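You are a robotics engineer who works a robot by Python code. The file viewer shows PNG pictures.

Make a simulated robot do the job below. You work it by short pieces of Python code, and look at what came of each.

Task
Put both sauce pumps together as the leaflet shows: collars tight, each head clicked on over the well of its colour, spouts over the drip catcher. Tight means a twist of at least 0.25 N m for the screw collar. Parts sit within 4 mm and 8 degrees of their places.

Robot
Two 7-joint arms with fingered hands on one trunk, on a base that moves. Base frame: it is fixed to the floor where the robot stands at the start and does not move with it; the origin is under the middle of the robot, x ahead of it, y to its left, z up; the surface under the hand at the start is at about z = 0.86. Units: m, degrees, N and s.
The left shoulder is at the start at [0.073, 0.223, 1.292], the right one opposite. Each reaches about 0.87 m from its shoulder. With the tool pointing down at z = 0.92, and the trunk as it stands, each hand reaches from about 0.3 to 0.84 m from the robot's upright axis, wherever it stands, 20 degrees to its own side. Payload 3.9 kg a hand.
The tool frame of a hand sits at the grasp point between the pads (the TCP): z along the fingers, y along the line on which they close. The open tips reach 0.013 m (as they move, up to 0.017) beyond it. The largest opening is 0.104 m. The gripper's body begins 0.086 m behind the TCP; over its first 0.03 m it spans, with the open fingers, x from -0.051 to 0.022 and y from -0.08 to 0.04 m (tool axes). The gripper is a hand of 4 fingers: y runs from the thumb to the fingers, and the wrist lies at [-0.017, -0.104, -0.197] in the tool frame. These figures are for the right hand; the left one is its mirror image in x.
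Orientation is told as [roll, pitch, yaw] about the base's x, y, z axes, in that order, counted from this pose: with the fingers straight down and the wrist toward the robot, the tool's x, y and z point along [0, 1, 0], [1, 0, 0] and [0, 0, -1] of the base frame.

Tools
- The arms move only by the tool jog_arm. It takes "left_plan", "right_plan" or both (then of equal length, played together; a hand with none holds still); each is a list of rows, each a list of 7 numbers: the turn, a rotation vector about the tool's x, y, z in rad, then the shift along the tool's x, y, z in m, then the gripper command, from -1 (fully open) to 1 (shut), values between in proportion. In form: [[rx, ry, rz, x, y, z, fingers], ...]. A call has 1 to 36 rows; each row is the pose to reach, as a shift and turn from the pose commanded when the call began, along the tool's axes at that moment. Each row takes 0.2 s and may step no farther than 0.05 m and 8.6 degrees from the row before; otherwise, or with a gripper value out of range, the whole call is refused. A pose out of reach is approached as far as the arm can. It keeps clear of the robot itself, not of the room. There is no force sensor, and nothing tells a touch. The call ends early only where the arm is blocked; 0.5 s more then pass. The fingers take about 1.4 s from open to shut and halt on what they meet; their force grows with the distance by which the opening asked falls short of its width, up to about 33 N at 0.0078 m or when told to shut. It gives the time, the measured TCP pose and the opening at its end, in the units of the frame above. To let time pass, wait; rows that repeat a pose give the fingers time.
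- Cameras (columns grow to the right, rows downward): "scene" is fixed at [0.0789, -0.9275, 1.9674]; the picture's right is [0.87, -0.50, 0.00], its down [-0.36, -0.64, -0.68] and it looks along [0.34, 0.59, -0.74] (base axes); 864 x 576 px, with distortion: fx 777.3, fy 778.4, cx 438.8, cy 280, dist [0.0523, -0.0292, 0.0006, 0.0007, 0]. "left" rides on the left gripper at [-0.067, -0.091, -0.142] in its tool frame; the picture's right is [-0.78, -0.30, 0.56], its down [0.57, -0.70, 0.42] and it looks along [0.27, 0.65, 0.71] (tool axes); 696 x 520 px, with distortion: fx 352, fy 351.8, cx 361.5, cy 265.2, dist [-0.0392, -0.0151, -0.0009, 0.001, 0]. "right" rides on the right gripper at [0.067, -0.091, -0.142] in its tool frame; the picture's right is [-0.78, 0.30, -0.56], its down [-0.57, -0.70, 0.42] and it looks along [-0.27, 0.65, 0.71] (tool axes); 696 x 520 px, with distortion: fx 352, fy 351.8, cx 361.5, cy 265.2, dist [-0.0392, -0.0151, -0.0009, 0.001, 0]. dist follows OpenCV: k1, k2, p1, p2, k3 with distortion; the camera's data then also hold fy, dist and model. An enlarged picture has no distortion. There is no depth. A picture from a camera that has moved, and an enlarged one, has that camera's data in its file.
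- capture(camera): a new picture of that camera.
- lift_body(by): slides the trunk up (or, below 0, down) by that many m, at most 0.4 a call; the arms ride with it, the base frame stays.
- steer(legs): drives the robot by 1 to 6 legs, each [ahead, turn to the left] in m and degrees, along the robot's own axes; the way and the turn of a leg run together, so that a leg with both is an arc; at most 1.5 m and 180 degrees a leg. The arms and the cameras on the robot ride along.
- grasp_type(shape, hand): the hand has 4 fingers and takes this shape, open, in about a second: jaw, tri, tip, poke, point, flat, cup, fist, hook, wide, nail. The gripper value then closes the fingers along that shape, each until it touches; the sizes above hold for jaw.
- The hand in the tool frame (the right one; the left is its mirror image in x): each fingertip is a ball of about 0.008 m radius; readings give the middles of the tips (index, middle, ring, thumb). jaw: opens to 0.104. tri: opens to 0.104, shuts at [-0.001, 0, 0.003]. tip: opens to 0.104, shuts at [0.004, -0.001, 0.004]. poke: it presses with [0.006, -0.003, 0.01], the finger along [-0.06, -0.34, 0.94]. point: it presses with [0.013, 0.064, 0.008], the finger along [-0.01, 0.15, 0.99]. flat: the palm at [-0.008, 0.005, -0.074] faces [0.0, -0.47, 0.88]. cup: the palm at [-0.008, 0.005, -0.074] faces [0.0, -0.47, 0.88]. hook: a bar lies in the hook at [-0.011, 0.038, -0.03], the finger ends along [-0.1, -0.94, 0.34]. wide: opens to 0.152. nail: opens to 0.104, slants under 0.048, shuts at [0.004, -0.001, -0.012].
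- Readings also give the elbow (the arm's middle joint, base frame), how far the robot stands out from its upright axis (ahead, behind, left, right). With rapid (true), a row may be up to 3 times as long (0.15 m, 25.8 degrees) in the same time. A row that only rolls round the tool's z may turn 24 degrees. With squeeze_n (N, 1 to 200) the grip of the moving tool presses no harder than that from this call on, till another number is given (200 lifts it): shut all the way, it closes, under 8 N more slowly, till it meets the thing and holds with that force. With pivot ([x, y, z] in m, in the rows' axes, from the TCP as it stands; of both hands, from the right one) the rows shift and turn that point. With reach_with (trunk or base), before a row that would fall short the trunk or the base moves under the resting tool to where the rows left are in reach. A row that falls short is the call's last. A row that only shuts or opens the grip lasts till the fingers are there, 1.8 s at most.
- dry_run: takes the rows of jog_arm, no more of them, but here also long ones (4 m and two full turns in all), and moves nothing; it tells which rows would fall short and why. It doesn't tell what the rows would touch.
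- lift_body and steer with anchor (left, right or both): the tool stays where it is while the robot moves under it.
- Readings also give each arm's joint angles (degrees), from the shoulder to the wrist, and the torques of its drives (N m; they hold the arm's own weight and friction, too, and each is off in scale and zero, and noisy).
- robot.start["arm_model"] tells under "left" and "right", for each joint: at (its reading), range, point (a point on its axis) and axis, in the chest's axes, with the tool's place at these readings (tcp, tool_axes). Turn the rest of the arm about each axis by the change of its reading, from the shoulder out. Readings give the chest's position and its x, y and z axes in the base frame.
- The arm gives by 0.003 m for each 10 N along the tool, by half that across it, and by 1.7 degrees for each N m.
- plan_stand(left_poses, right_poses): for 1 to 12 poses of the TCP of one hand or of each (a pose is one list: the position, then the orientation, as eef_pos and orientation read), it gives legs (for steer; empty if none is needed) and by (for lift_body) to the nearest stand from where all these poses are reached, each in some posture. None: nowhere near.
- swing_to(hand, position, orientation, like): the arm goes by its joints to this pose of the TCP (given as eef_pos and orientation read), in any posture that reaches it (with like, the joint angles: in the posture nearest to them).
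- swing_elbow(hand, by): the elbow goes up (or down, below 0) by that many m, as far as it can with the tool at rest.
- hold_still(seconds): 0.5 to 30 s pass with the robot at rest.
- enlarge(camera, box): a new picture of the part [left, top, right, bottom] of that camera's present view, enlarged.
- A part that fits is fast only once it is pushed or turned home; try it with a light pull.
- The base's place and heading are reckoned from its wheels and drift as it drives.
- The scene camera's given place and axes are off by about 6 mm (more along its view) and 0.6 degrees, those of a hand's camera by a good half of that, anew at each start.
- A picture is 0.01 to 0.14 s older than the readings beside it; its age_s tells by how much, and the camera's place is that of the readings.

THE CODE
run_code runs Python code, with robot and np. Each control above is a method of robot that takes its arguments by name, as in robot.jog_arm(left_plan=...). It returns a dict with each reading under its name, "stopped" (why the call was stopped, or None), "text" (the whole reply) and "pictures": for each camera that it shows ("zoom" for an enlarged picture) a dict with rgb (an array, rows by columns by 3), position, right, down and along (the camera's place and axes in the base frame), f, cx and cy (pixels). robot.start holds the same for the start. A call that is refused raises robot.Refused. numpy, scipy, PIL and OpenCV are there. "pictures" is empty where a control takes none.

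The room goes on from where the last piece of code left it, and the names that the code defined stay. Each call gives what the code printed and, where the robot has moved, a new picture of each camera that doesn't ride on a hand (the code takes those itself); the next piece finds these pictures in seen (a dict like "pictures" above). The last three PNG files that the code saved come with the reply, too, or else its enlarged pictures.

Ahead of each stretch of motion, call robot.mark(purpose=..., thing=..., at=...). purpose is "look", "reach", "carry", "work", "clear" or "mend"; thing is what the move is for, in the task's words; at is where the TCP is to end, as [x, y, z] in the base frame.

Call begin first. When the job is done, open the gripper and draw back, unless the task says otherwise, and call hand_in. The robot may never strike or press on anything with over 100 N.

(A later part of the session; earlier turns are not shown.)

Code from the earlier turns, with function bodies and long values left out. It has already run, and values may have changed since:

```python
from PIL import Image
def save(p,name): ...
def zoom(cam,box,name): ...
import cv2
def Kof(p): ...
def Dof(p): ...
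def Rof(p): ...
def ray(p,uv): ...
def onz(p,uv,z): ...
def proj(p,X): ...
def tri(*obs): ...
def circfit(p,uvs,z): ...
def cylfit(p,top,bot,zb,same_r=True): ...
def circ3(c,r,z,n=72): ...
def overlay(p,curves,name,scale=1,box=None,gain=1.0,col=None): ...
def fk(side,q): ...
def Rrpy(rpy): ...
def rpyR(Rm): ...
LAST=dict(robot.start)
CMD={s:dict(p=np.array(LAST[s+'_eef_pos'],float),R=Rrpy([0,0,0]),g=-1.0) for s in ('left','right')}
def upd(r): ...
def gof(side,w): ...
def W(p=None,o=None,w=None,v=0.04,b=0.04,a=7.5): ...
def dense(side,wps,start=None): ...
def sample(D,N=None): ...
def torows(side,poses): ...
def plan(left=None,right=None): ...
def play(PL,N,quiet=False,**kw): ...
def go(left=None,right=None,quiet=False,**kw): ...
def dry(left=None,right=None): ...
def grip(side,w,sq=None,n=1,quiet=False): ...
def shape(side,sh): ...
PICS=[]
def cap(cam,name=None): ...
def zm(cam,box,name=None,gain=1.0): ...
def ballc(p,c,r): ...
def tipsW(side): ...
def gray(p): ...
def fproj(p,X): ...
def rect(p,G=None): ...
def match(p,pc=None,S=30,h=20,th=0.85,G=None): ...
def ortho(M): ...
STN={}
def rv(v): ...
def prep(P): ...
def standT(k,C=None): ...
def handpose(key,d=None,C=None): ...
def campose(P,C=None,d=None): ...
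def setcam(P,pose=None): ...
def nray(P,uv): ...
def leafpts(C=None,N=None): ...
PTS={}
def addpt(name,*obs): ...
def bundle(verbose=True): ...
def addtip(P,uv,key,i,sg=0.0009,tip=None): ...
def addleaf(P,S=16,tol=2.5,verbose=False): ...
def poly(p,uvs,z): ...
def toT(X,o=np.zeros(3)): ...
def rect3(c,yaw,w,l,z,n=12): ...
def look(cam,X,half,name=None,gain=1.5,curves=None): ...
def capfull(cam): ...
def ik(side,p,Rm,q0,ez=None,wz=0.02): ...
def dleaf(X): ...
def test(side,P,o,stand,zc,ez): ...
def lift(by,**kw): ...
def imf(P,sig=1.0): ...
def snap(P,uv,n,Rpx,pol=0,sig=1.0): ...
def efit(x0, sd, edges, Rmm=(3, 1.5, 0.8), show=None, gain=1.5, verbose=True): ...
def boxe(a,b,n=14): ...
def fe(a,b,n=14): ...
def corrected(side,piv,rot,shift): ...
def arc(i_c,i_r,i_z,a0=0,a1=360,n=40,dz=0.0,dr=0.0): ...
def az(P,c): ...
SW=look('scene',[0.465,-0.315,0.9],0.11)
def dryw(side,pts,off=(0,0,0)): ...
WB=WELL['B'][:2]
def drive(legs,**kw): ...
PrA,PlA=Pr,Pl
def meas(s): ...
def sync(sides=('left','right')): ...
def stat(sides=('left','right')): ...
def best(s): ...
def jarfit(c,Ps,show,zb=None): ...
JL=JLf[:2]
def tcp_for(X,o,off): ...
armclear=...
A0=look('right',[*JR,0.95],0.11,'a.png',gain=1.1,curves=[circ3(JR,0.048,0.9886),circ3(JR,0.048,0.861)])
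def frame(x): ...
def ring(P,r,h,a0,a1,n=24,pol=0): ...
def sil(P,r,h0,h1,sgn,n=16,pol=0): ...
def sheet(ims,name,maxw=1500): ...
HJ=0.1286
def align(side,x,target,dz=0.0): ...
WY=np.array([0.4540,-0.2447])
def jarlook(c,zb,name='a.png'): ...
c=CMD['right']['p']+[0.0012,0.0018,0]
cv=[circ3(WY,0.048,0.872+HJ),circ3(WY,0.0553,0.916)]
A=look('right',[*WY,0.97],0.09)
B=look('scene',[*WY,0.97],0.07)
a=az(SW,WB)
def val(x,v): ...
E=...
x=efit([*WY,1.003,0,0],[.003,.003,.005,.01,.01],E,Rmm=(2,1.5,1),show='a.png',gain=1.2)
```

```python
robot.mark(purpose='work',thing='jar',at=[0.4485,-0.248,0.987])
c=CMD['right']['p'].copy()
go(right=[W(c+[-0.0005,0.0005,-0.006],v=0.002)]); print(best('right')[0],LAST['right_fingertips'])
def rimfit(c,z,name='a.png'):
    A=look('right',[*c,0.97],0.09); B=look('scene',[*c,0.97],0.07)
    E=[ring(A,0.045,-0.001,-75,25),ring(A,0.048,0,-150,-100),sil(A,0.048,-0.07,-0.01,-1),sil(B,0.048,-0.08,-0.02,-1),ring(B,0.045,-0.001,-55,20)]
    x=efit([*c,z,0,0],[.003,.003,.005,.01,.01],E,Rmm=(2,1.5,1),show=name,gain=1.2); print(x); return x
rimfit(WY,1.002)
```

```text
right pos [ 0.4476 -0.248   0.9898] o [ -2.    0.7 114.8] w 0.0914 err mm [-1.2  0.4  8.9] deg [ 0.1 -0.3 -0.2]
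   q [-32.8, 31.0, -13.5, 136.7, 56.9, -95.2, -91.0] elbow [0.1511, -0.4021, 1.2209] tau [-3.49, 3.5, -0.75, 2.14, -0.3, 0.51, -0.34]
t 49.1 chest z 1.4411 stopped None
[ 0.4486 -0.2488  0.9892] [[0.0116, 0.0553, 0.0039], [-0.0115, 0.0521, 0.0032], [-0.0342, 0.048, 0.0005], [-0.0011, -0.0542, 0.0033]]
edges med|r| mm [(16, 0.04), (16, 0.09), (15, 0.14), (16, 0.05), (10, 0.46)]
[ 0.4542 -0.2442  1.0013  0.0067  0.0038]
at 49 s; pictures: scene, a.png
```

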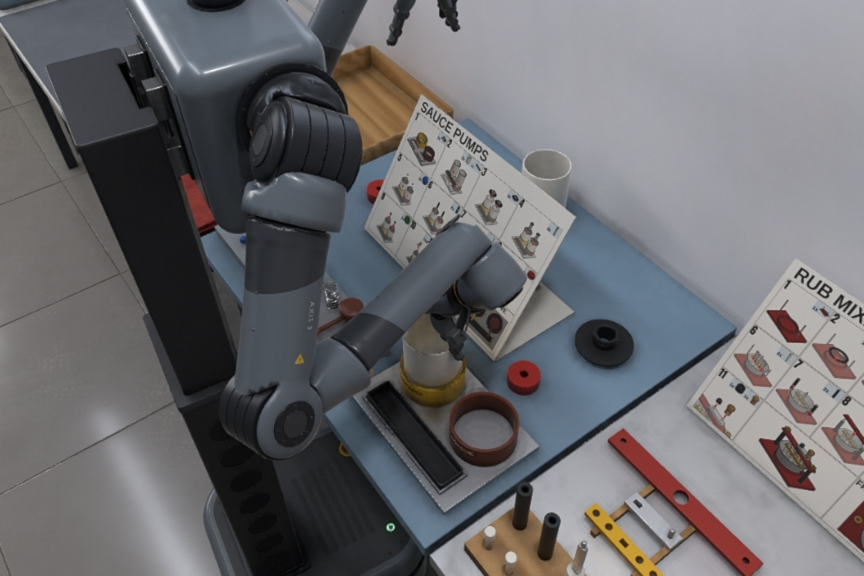

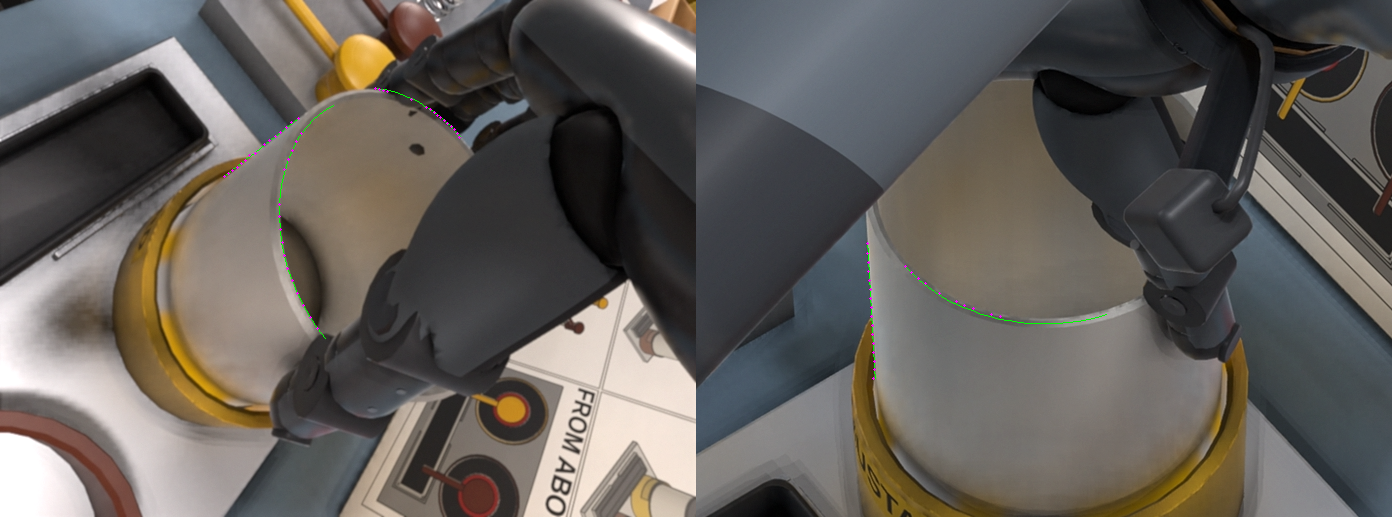

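```python
def boxof(cam,X,half):
    return look(cam,X,half)
Bp=look('scene',[*WY,0.97],0.07)
c=CMD['right']['p'].copy()
go(right=[W([0.4485,-0.2485,0.9945],v=0.005)]); print(best('right')[0])
Bq=look('scene',[*WY,0.97],0.07)
def shift(P,Q,box,S=25):
    x0,y0,x1,y1=box; a=gray(P)[y0:y1,x0:x1]; b=gray(Q)[y0-S:y1+S,x0-S:x1+S]
    m=cv2.matchTemplate(b,a,cv2.TM_CCOEFF_NORMED); _,mx,_,(x,y)=cv2.minMaxLoc(m); return x-S,y-S,round(mx,3),'px/mm',P['f']/np.linalg.norm(P['position']-[0.46,-0.3,1.0])/1000
print(shift(Bp,Bq,(262,230,480,370)))
sheet([Image.fromarray(Bp['rgb']),Image.fromarray(Bq['rgb'])],'a.png')
```

```text
right pos [ 0.449  -0.2473  0.993 ] o [ -1.6   0.7 114.8] w 0.0913 err mm [ 0.5  1.2 -1.5] deg [-0.1  0.  -0.2]
   q [-32.7, 31.3, -13.4, 137.6, 57.1, -95.9, -90.1] elbow [0.1555, -0.406, 1.217] tau [0.29, 3.49, 2.64, 9.93, 0.34, 0.0, 0.01]
t 50.3 chest z 1.4397 stopped None
[ 0.4492 -0.2479  0.9938]
(1, -10, 0.95, 'px/mm', np.float64(3.850364414816638))
at 50 s; pictures: scene, a.png
```

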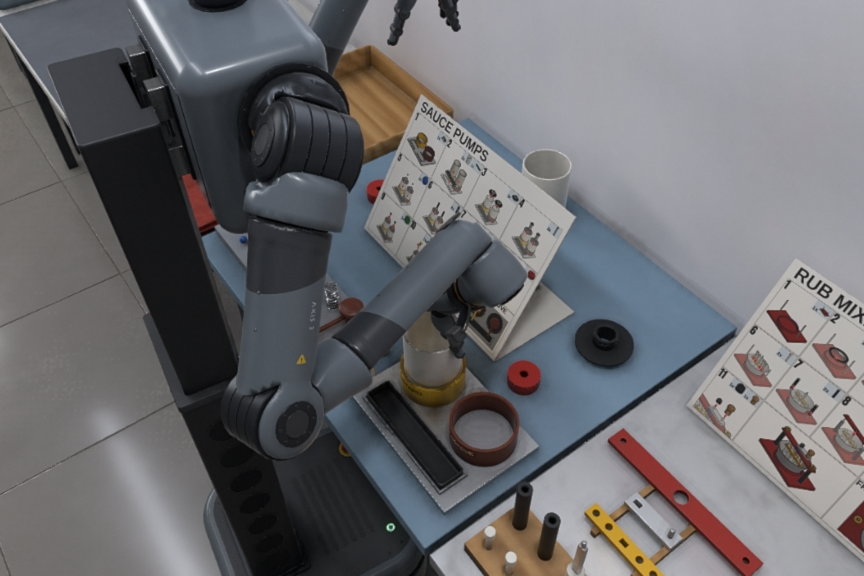

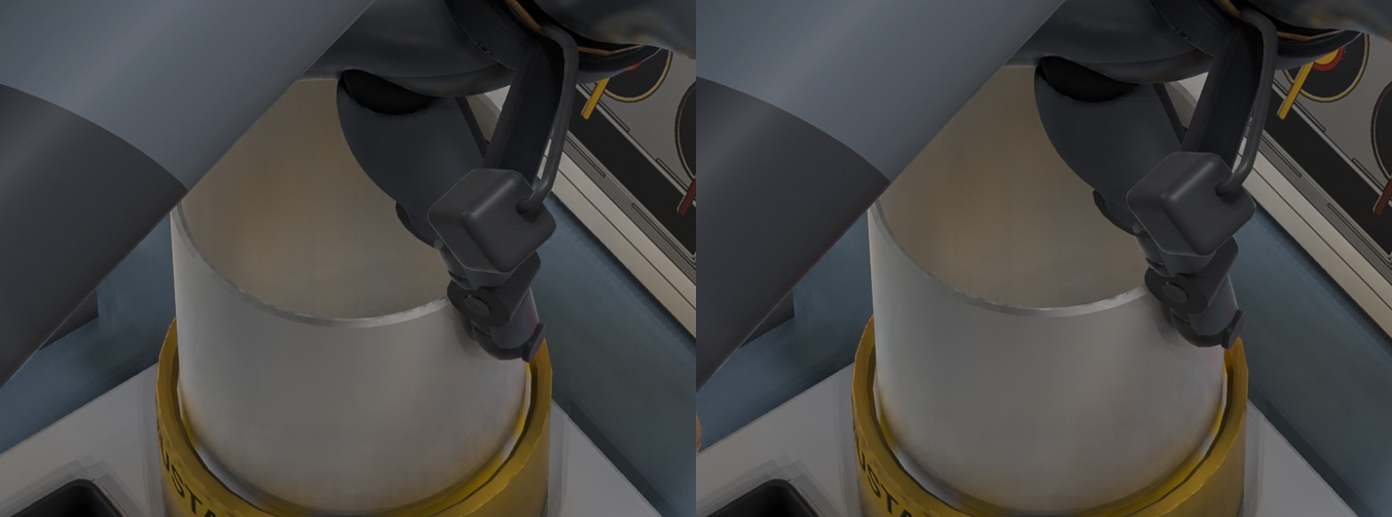

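```python
robot.mark(purpose='carry',thing='jar',at=[0.4485,-0.2487,0.990])
go(right=[W([0.4485,-0.2487,0.9893],v=0.005)],quiet=True)
robot.mark(purpose='clear',thing='jar',at=[0.452,-0.25,1.04])
grip('right',0.12,quiet=True)
oJ=[0,0,76]; gJ=tcp_for([*JL,0.975],oJ,[-0.005,0,0])
robot.mark(purpose='reach',thing='jar',at=list(gJ))
wp=[W([0.452,-0.25,1.045],[0,0,115],0.122,v=0.025,b=0.015),W([0.57,-0.38,1.07],[0,0,100],b=0.07),W([0.84,-0.375,1.07],[0,0,80],b=0.07),W([0.855,-0.05,1.06],oJ,b=0.05),W(gJ+[0,0,0.04],v=0.03)]
r=dry(right=wp+[W(gJ)])
if 'every row is in reach' in r['text']:
    go(right=wp); print(armclear('right'))
    A=look('right',[*JL,0.99],0.1,'a.png',gain=1.1,curves=[circ3(JL,0.048,0.9886)])
    B=look('scene',[*WY,0.97],0.09,'b.png',gain=1.1,curves=[circ3(WY,0.048,1.0025),circ3(WY,0.0553,0.916)])
```

```text
26 rows: every row is in reach
right fingertips at the last pose, as now bent (base frame): [[0.862, 0.085, 0.977], [0.885, 0.079, 0.976], [0.91, 0.074, 0.979], [0.841, -0.049, 0.978]]
right pos [0.8577 0.0198 1.0143] o [ 0.1 -0.2 76.1] w 0.121 err mm [-1.   0.6 -0.7] deg [0.2 0.  0.1]
   q [50.0, 6.3, -42.5, 55.2, 62.5, -58.8, -42.0] elbow [0.5428, -0.2547, 1.2699] tau [17.12, 0.71, 4.53, 8.47, -0.38, 0.52, 0.05]
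t 58.2 chest z 1.4398 stopped None
(np.float64(0.10932532455198639), array([ 0.5442, -0.2552,  1.2689]), array([ 0.8492, -0.0891,  1.2106]))
at 58 s; pictures: scene, a.png, b.png
```

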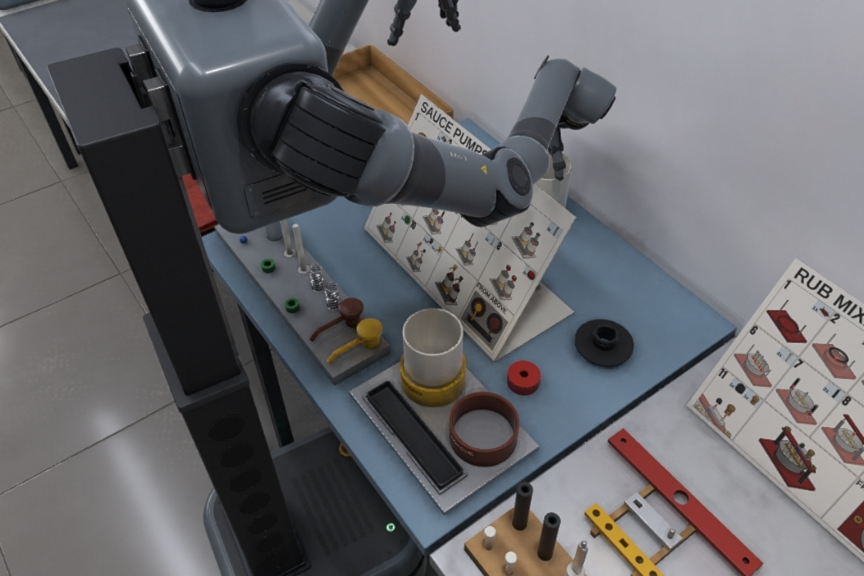

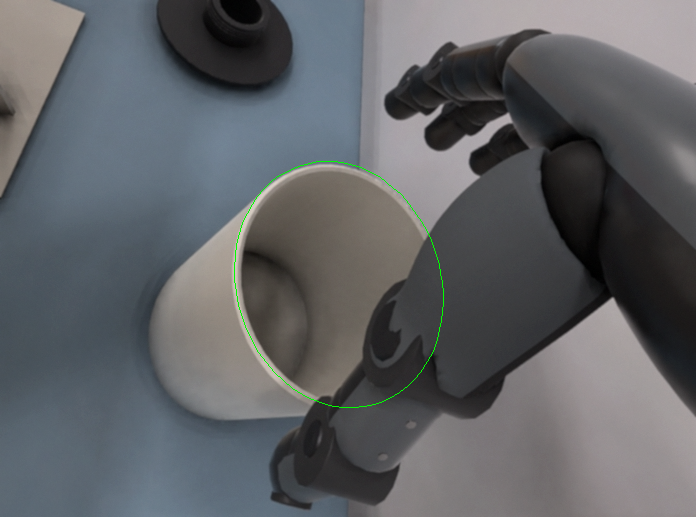

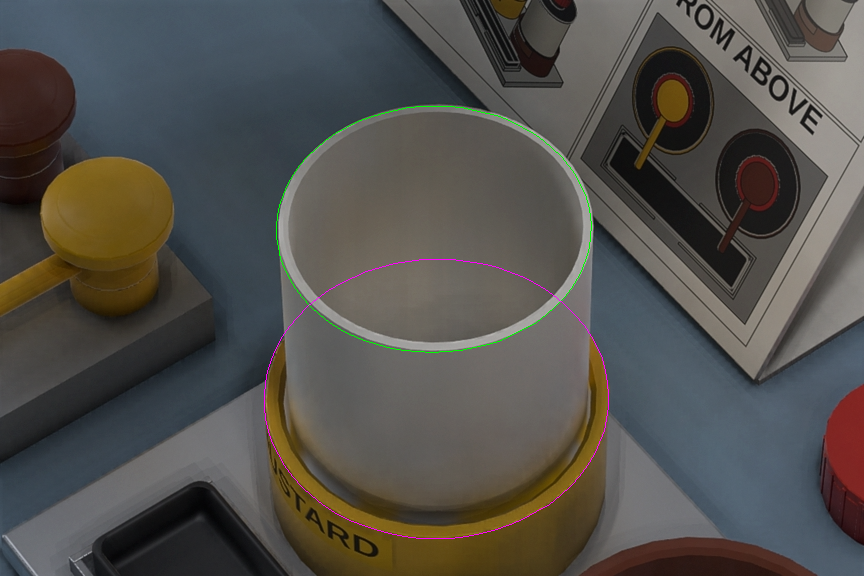

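```python
go(right=[W(gJ+[0.0003,-0.001,0],v=0.02)],quiet=True); print(armclear('right'))
grip('right',0.0,sq=28)
WB=np.array([0.4692,-0.3803])
oW=[0,0,85]; hB=tcp_for([*WB,1.040],oW,[-0.005,0,0])
wp=[W(gJ+[0,0,0.078],v=0.025,b=0.03),W([0.86,-0.15,1.056],[0,0,80],b=0.05),W([0.835,-0.38,1.055],[0,0,80],b=0.07),W([0.56,-0.39,1.052],oW,b=0.05),W(hB,oW,v=0.025)]
r=dry(right=wp+[W(hB-[0,0,0.052])])
if 'every row is in reach' in r['text'] and 0.085<LAST['right_width']<0.098:
    robot.mark(purpose='carry',thing='jar',at=[*WB,0.99])
    go(right=wp)
    xj,A,B=jarlook(WB,0.9255)
```

```text
(np.float64(0.08736243027076691), array([ 0.5443, -0.2334,  1.2737]), array([ 0.8501, -0.0922,  1.1704]))
right pos [0.8598 0.0171 0.9748] o [ 0.1 -0.2 76.1] w 0.1027 err mm [ 0.8 -1.1 -0.2] deg [0.2 0.  0.1]
   q [51.7, 2.4, -42.4, 43.8, 65.4, -54.2, -49.4] elbow [0.5473, -0.233, 1.2765] tau [17.3, 0.76, 3.32, 7.45, -0.31, 0.29, -0.05]
t 60.9 chest z 1.4401 stopped None
   tips [[0.0124, 0.0597, 0.0029], [-0.0109, 0.0525, 0.0039], [-0.0335, 0.0506, -0.0002], [-0.0001, -0.0613, 0.0003]]
25 rows: every row is in reach
right fingertips at the last pose, as now bent (base frame): [[0.455, -0.319, 0.986], [0.477, -0.329, 0.984], [0.5, -0.333, 0.988], [0.456, -0.441, 0.988]]
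at 61 s; pictures: scene
```

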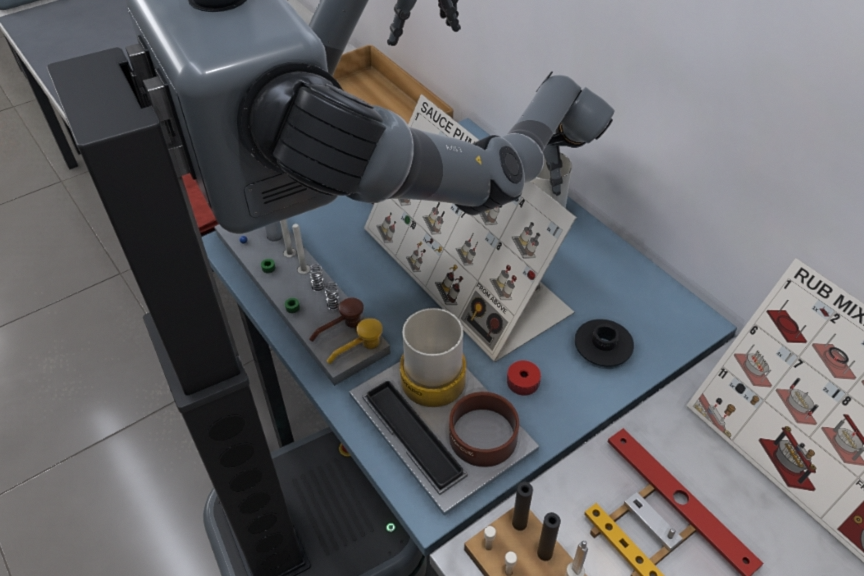

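```python
r=upd(robot.capture(camera='right')); print(r['t'],r.get('right_width'),r.get('right_fingertips'))
A=look('right',[*JL,0.95],0.11,'a.png',gain=1.2,curves=[circ3(JL,0.048,0.9886),circ3(JL,0.048,0.861)])
B=look('left',[*JL,0.97],0.08,'b.png',gain=1.2,curves=[circ3(JL,0.048,0.9886),circ3(JL,0.048,0.861)])
```

```text
Traceback (most recent call last):
  File "code44", line 2, in <module>
    r=upd(robot.capture(camera='right')); print(r['t'],r.get('right_width'),r.get('right_fingertips'))
                                                ~^^^^^
KeyError: 't'
at 61 s; pictures: none, as the robot has not moved
```

```python
A=look('right',[*JL,0.95],0.11,'a.png',gain=1.2,curves=[circ3(JL,0.048,0.9886),circ3(JL,0.048,0.861)])
B=look('left',[*JL,0.97],0.08,'b.png',gain=1.2,curves=[circ3(JL,0.048,0.9886),circ3(JL,0.048,0.861)])
```

```text
at 61 s; pictures: a.png, b.png
```

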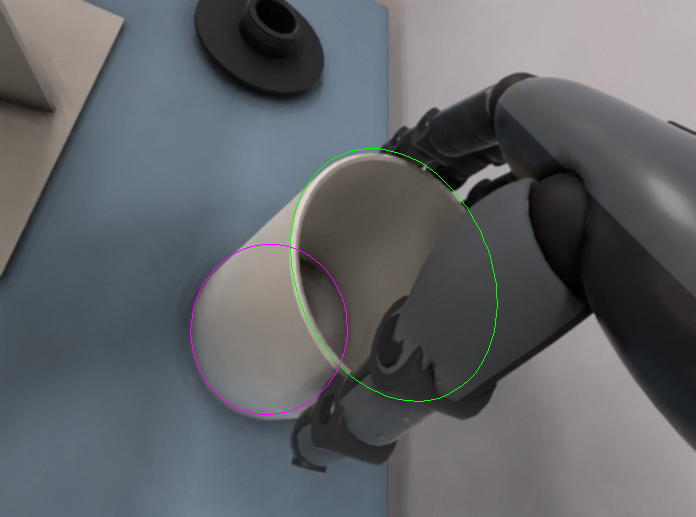

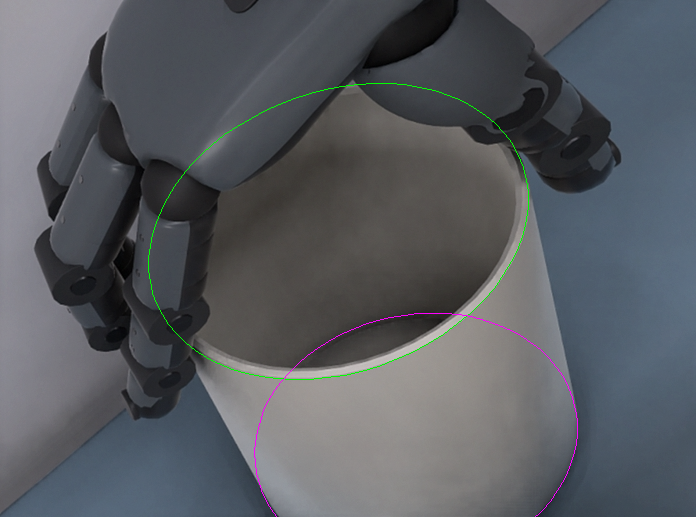

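```python
robot.mark(purpose='carry',thing='jar',at=[*WB,0.99])
go(right=[W(CMD['right']['p']+[0,0,0.015],v=0.004)]); print(LAST['right_fingertips'])
cv=[circ3(JL,0.048,0.9886+.015),circ3(JL,0.048,0.876)]
A=look('right',[*JL,0.965],0.11,'a.png',gain=1.2,curves=cv)
B=look('left',[*JL,0.97],0.09,'b.png',gain=1.2,curves=cv)
```

```text
right pos [0.8597 0.0177 0.9894] o [ 0.1 -0.1 76.1] w 0.0887 err mm [ 0.7 -0.5 -0.6] deg [0.1 0.1 0.1]
   q [50.7, 4.0, -42.4, 48.5, 63.8, -56.0, -46.3] elbow [0.5446, -0.2427, 1.2704] tau [18.54, -0.23, 4.04, 8.04, -0.22, 0.49, -0.02]
t 62.4 chest z 1.4401 stopped None
[[0.0118, 0.0532, 0.0046], [-0.0109, 0.0521, 0.0044], [-0.0344, 0.05, -0.0003], [0.0004, -0.0525, 0.0037]]
at 62 s; pictures: scene, a.png, b.png
```

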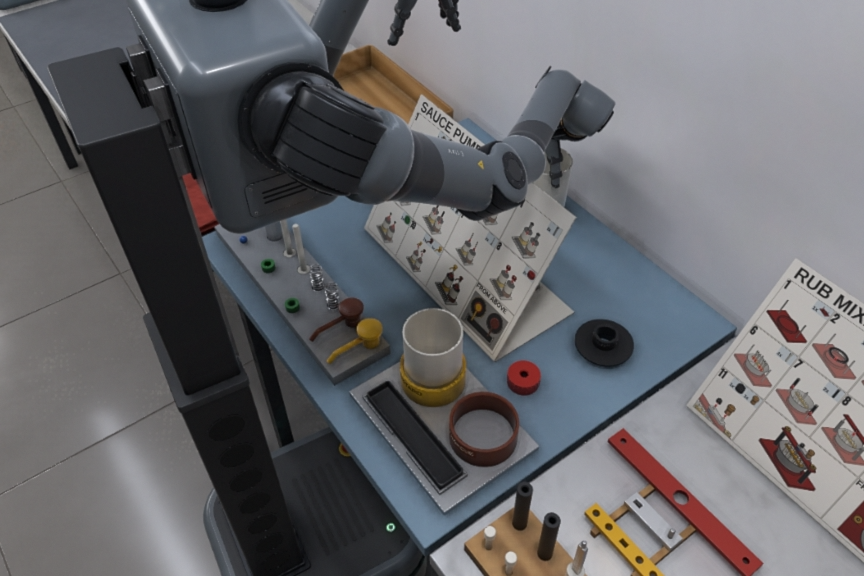

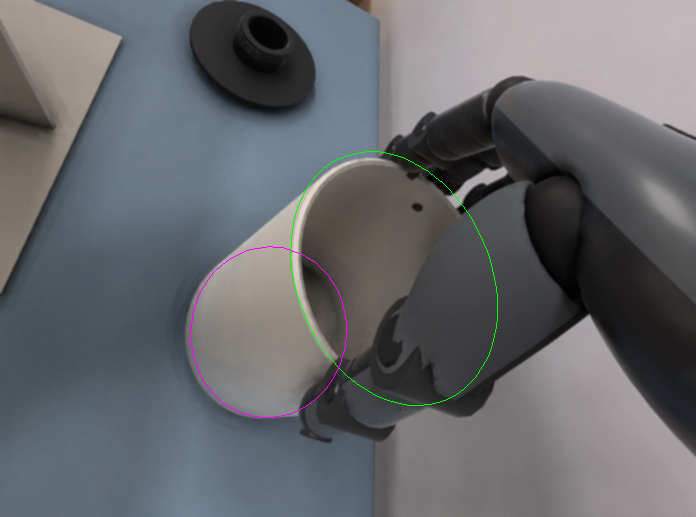

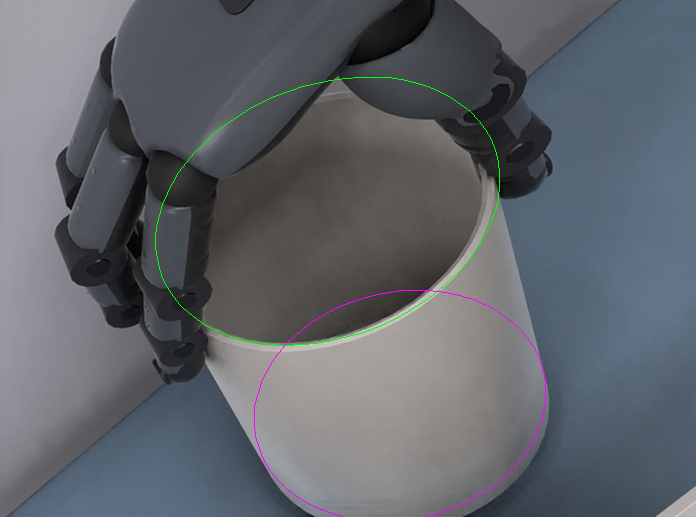

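```python
hB=tcp_for([*WB,1.043],oW,[-0.005,0,0])
wp=[W(gJ+[0,0,0.08],v=0.025,b=0.03),W([0.86,-0.15,1.058],[0,0,80],b=0.05),W([0.835,-0.38,1.058],[0,0,80],b=0.07),W([0.56,-0.39,1.058],oW,b=0.05),W(hB,oW,v=0.025)]
go(right=wp)
xj,A,B=jarlook(WB,0.9255)
```

```text
right pos [ 0.468  -0.3803  1.0445] o [-0.2  0.  84.8] w 0.0892 err mm [ 3.8 -0.4  1.5] deg [-0.  -0.2 -0.2]
   q [-47.9, 54.7, 16.0, 135.5, 89.8, -72.7, -79.0] elbow [0.1315, -0.4939, 1.3395] tau [0.34, 7.0, 5.35, 6.08, 0.14, -0.04, 0.09]
t 67.9 chest z 1.4397 stopped None
edges med|r| mm [(17, 0.21), (18, 0.2), (2, 0.63), (22, 0.24), (16, 0.15), (16, 0.05), (16, 0.3), (23, 0.12)]
[ 0.4668 -0.3804  0.927   0.0301 -0.0061] [-2.4344 -0.1403] [ 1.7274 -0.3484]
at 68 s; pictures: scene, a.png
```

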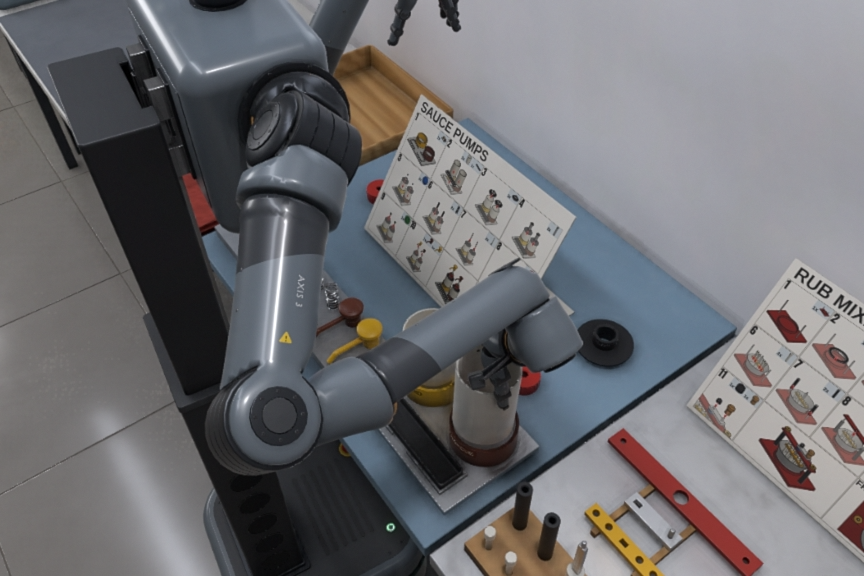

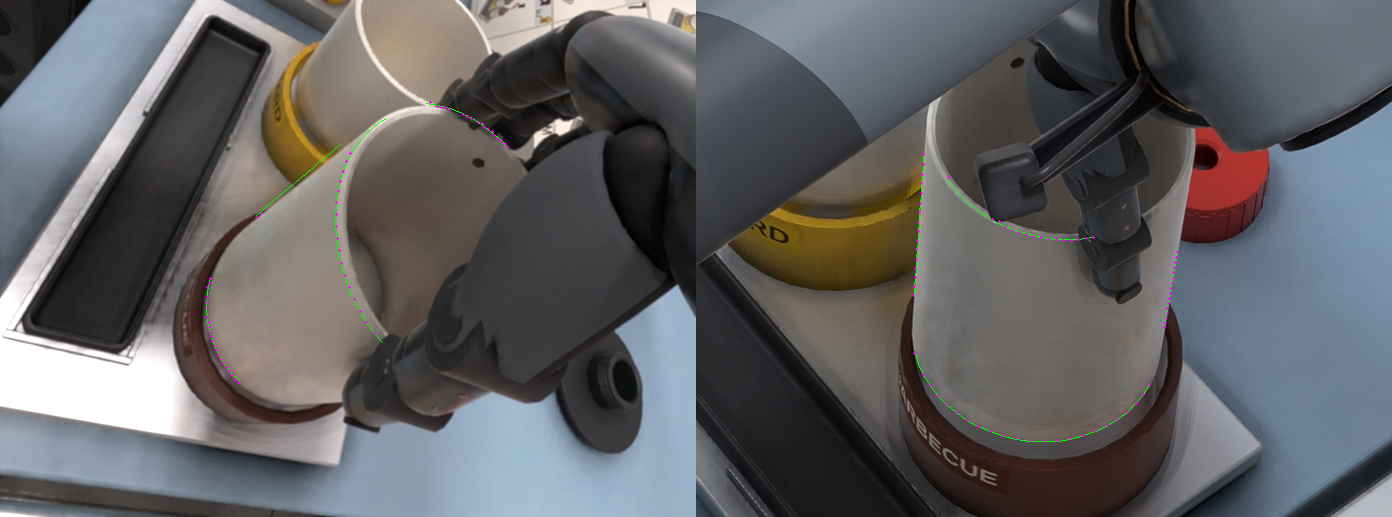

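```python
print(A['eef'][0],STN[A['stn']]['p'])
addpt('plateNR',(A,(3,340)))
E=[ring(A,0.0553,0.0,-60,60),ring(A,0.0553,-0.044,-40,30)]
w1=efit([*WB,0.916,0,0],[.003,.003,.001,1e-4,1e-4],E,Rmm=(2,1));print('well in hand cam',w1,WB)
PTS['plateNR'].pop()
E=[ring(A,0.0455,HJ,-75,25),ring(A,0.048,HJ,-150,-100),sil(A,0.048,0.02,0.11,-1),ring(A,0.048,0.0,-30,30),
       sil(B,0.048,0.02,0.12,-1),sil(B,0.048,0.02,0.12,1),ring(B,0.0455,HJ,-110,-50),ring(B,0.0455,HJ,-15,10),ring(B,0.048,0.0,-70,70)]
xj=efit([0.4668,-0.3804,0.927,0.04,0.0],[.005,.005,.005,.05,.05],E,Rmm=(2,1.5,1),show='a.png',gain=1.2); print(xj,(xj[:2]-WB)*1e3,np.degrees(xj[3:5]))
```

```text
[ 0.4658 -0.3814  1.0445] [ 0.4654 -0.3814  1.0443]
edges med|r| mm [(22, 0.14), (24, 0.11)]
well in hand cam [ 0.4701 -0.3814  0.916   0.      0.    ] [ 0.4692 -0.3803]
edges med|r| mm [(12, 0.52), (20, 0.2), (16, 0.48), (20, 0.17), (16, 0.39), (16, 0.03), (21, 0.11), (24, 0.04), (23, 0.11)]
[ 0.4669 -0.3802  0.9256  0.0446  0.009 ] [-2.2935  0.0899] [2.5526 0.5175]
at 68 s; pictures: a.png
```

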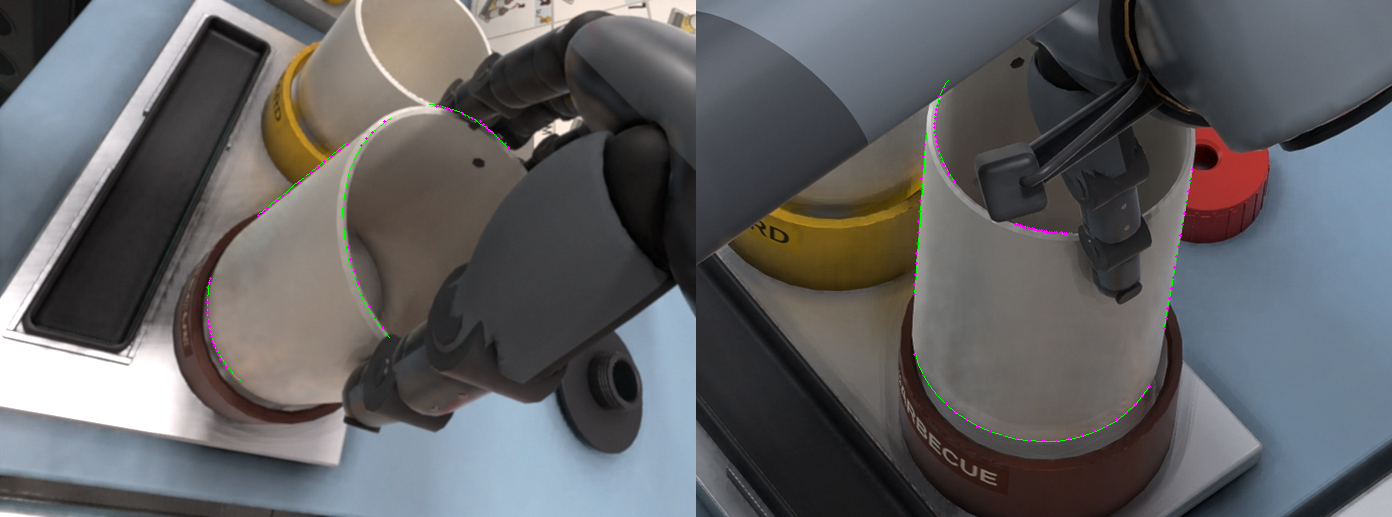

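```python
xj[3]=0.042; xj[4]=0.004
p1,R1_=align('right',xj,WB+[0.0012,0],-0.005)
go(right=[W(p1,R1_,v=0.004)])
def jarlook(c,zb,name='a.png',t=(0,0)):
    A=look('right',[*c,zb+0.06],0.11); B=look('scene',[*c,zb+0.05],0.11)
    E=[ring(A,0.0455,HJ,-75,25),sil(A,0.048,0.02,0.11,-1),ring(A,0.048,0.0,-30,30),
       sil(B,0.048,0.02,0.12,-1),sil(B,0.048,0.02,0.12,1),ring(B,0.0455,HJ,-110,-50),ring(B,0.0455,HJ,-15,10),ring(B,0.048,0.0,-70,70)]
    x=efit([*c,zb,*t],[.005,.005,.005,.05,.05],E,Rmm=(2,1.5,1),show=name,gain=1.2); print(x,(x[:2]-c)*1e3,np.degrees(x[3:5])); return x,A,B
xj,A,B=jarlook(WB,0.9206)
```

```text
right pos [ 0.4622 -0.38    1.0381] o [-2.4 -0.4 84.9] w 0.0893 err mm [-0.6  0.4  0.3] deg [-0.  -0.  -0.1]
   q [-49.4, 53.2, 15.9, 135.5, 88.9, -71.1, -82.1] elbow [0.1223, -0.4867, 1.3354] tau [-1.09, 6.82, 5.53, 6.98, 0.01, 0.09, 0.1]
t 68.8 chest z 1.4409 stopped None
edges med|r| mm [(19, 0.17), (16, 0.07), (10, 0.1), (16, 0.11), (16, 0.07), (22, 0.21), (23, 0.08), (19, 0.1)]
[ 0.4667 -0.3807  0.9223  0.0062 -0.0041] [-2.5215 -0.4066] [ 0.355  -0.2368]
at 69 s; pictures: scene, a.png
```

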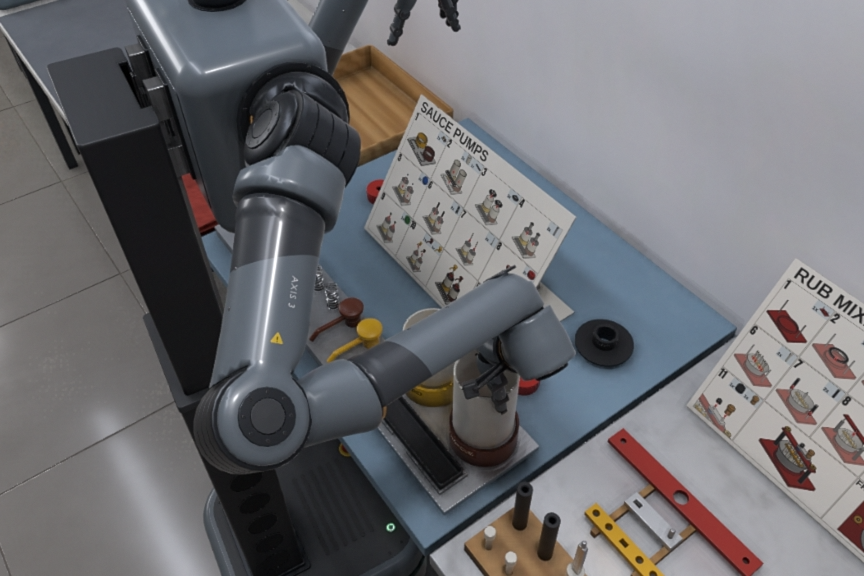

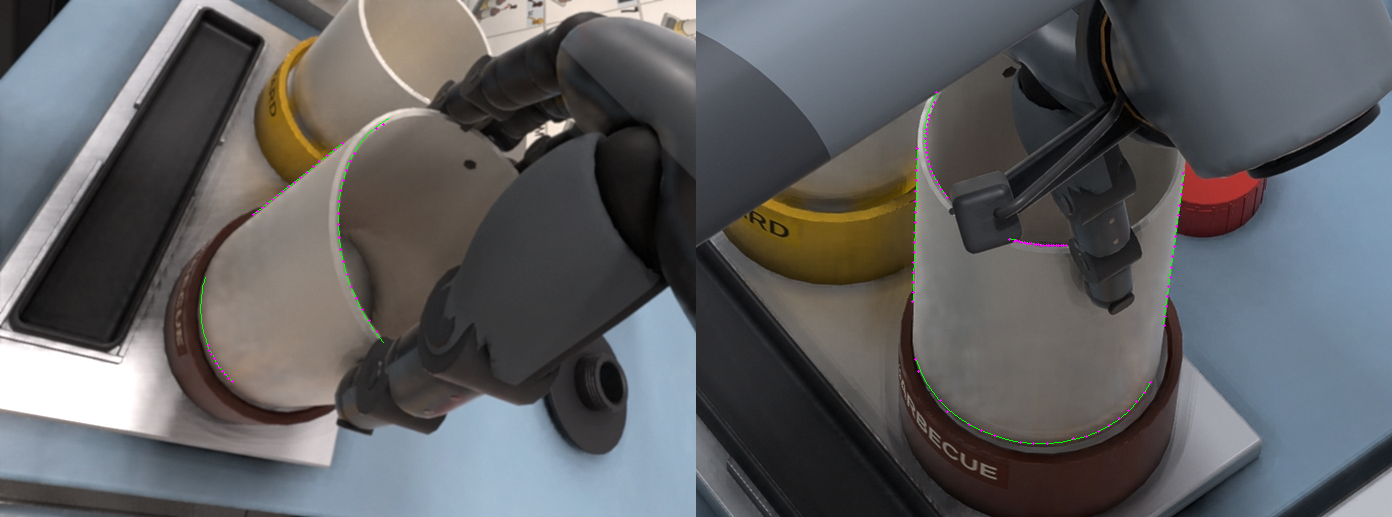

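```python
c=CMD['right']['p']+[0.0023,0.0003,0]
go(right=[W(c-[0,0,0.003],v=0.003,b=0.001),W(c-[0,0,0.012],v=0.006,b=0),W(c-[0,0,0.0472],v=0.012)])
cv=[circ3(WB,0.048,1.0025),circ3(WB,0.0553,0.916)]
B=look('scene',[*WB,0.95],0.1,'b.png',gain=1.1,curves=cv)
LR=look('scene',[0.759,-0.326,0.88],0.05)
LRr=look('right',[0.759,-0.326,0.88],0.06,'a.png',gain=2.5)
LLl=look('left',[0.797,0.222,0.88],0.06,'c.png',gain=2.5)
```

```text
right pos [ 0.4646 -0.3796  0.9932] o [-2.4 -0.5 85.1] w 0.0899 err mm [-0.5  0.5  2.6] deg [ 0.1 -0.   0.1]
   q [-45.1, 52.4, 7.7, 129.2, 85.1, -67.8, -85.2] elbow [0.1339, -0.483, 1.3158] tau [-0.89, 6.13, 4.65, 6.18, -0.11, 0.15, -0.04]
t 70.7 chest z 1.4404 stopped None
at 71 s; pictures: scene, b.png, a.png, c.png
```

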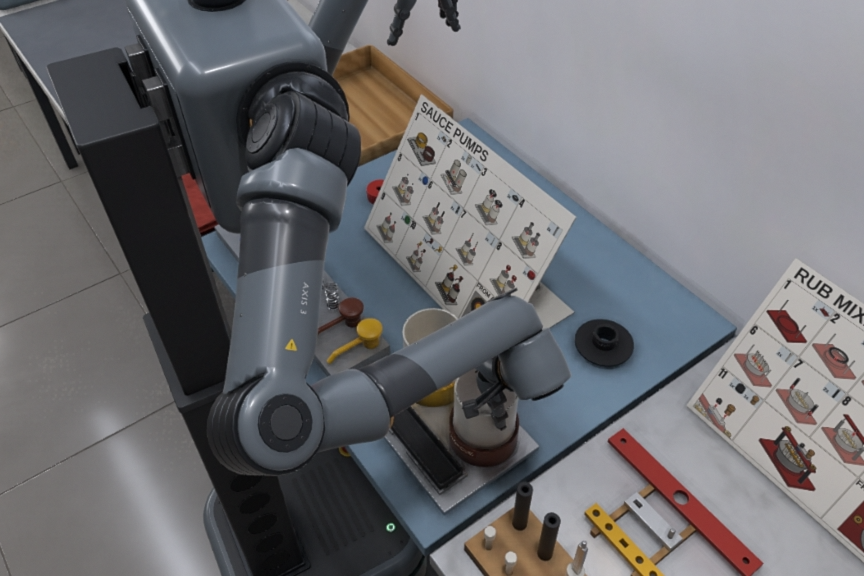

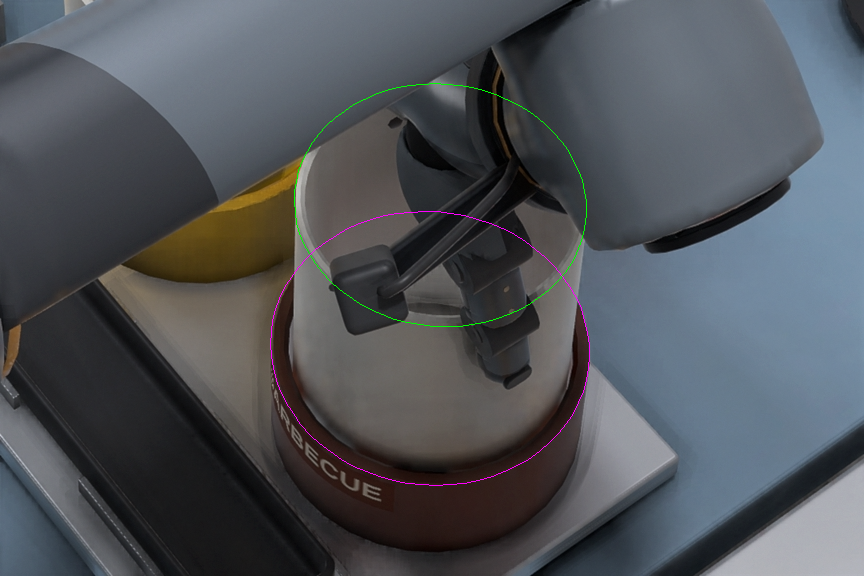

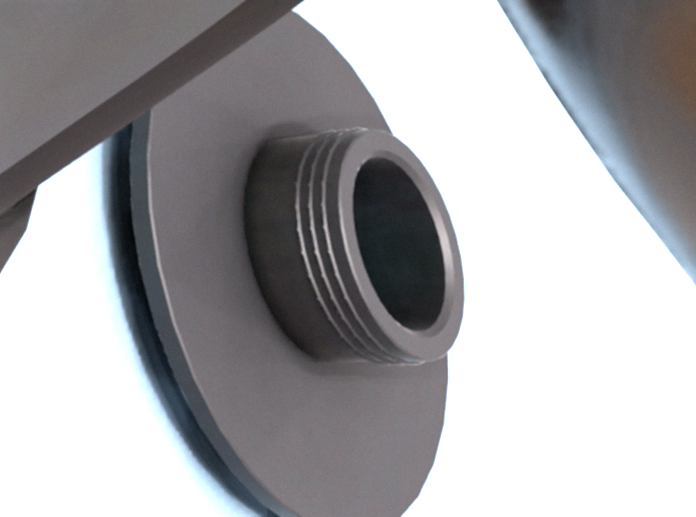

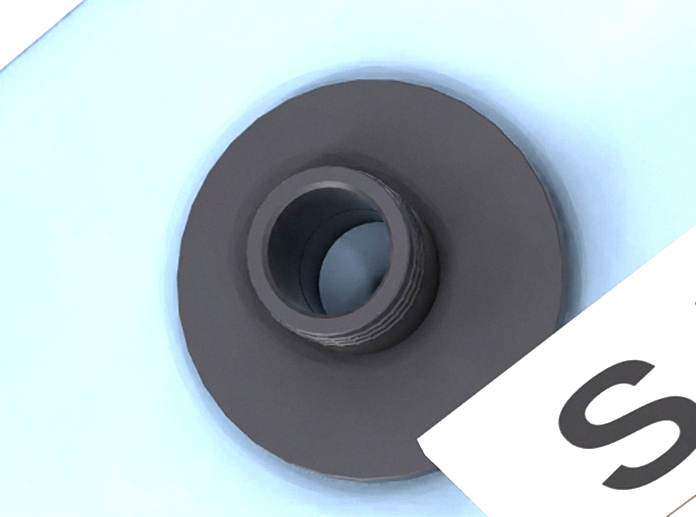

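```python
robot.mark(purpose='clear',thing='jar',at=[0.475,-0.385,1.05])
grip('right',0.114)
JA=look('right',[0.461,-0.312,0.99],0.13,'a.png',gain=1.0,curves=[circ3(WB,0.048,1.0025),circ3(WY,0.048,1.0025)])
B=look('scene',[*WB,0.95],0.1,'b.png',gain=1.1,curves=cv)
```

```text
right pos [ 0.4651 -0.38    0.991 ] o [-2.2 -0.3 85. ] w 0.115 err mm [0.  0.1 0.4] deg [-0.1  0.2 -0. ]
   q [-45.0, 52.4, 7.4, 129.1, 84.7, -67.6, -85.0] elbow [0.1335, -0.4833, 1.3161] tau [-1.01, 6.26, 5.39, 7.1, -0.04, 0.04, 0.05]
t 72.8 chest z 1.4404 stopped None
   tips [[0.0124, 0.0639, 0.0], [-0.011, 0.0644, 0.001], [-0.0346, 0.0652, -0.0025], [0.0, -0.0644, -0.0024]]
at 73 s; pictures: scene, a.png, b.png
```

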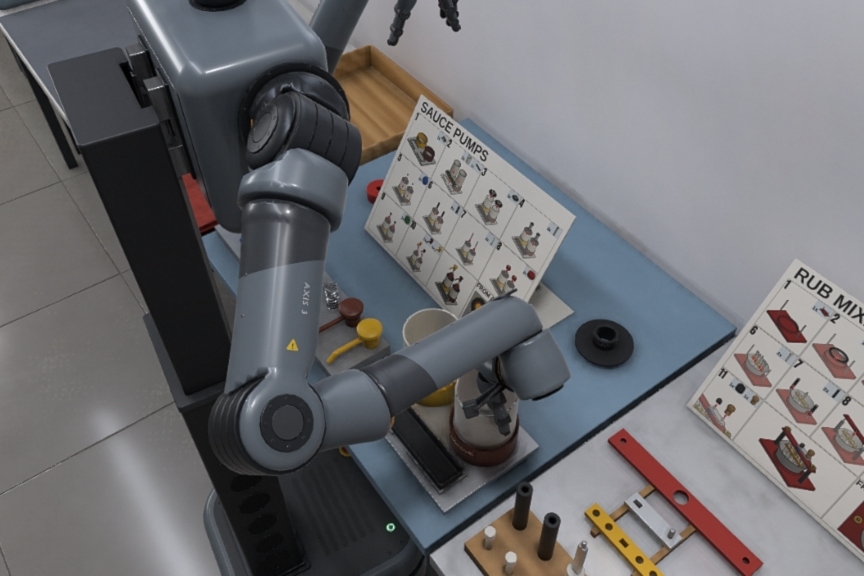

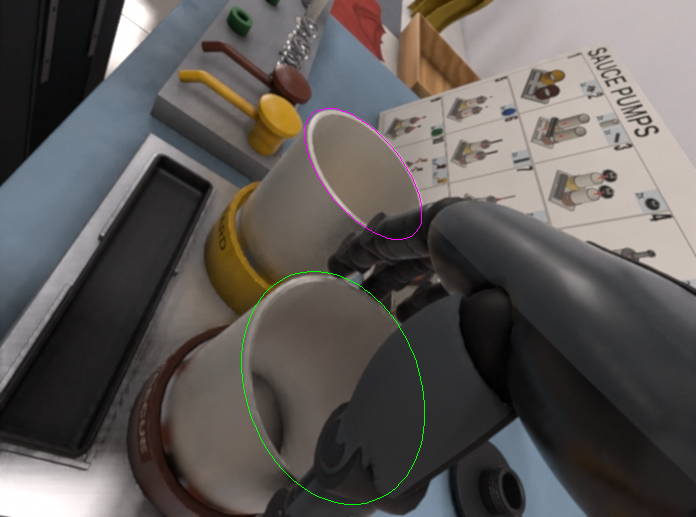

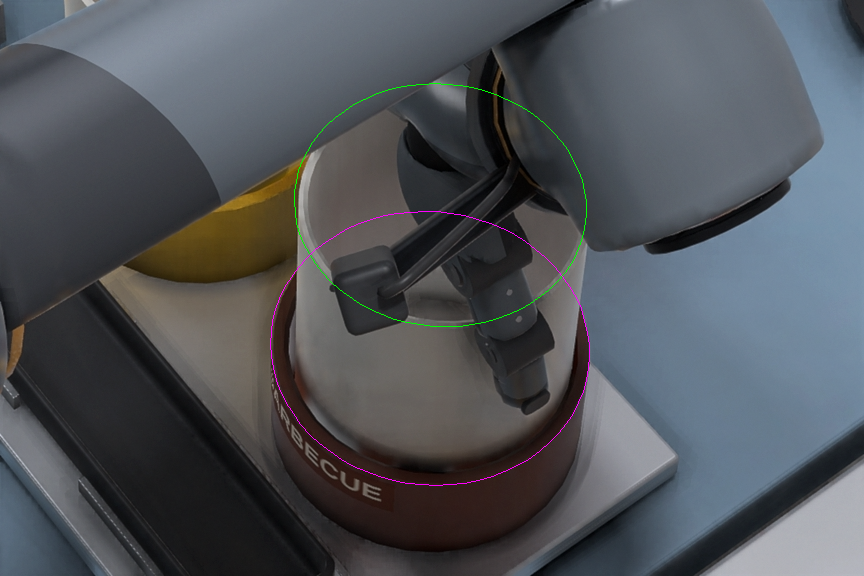

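```python
LRa=PrA
# x: centre of neck top, tilt, r_neck(5), r_disc(6), disc top depth(7), bore(8)
E=[ring(LR,6,7,100,260),ring(LR,6,lambda x:x[7]-0.003,-70,70),ring(LR,5,0,125,235),ring(LRr,6,7,130,250),ring(LRr,5,0,140,220),ring(LRr,8,0,-80,80),ring(LRr,5,7,-60,60),ring(LRr,6,7,-40,60)]
xl=efit([0.7595,-0.3255,0.893,0,0,0.022,0.052,-0.022,0.0165],[.004,.004,.004,1e-4,1e-4,.002,.002,.004,.002],E,Rmm=(3,2,1),show='a.png',gain=2.5); print(xl)
LLr=A0 if False else [P for P in PICS if P['cam']=='right' and abs(P['t']-62.4)<0.2 and 'dist' not in P][-1]
E=[ring(LLl,xl[6],xl[7],90,270),ring(LLl,xl[8],0,-80,80),ring(LLl,xl[5],0,130,230),ring(LLr,xl[6],xl[7],110,250),ring(LLr,xl[8],0,-80,80)]
xl2=efit([0.797,0.221,xl[2],0,0],[.004,.004,.002,1e-4,1e-4],E,Rmm=(4,2,1),show='b.png',gain=2.5); print(xl2)
```

```text
edges med|r| mm [(24, 0.17), (10, 0.64), (24, 0.17), (19, 0.07), (24, 0.03), (22, 0.1), (24, 0.16), (22, 0.1)]
[ 0.7579 -0.3252  0.8953 -0.      0.      0.0209  0.0518 -0.0234  0.0171]
edges med|r| mm [(24, 0.13), (24, 0.34), (24, 0.21), (16, 0.25), (18, 0.12)]
[0.7955 0.2222 0.8948 0.     0.    ]
at 73 s; pictures: a.png, b.png
```

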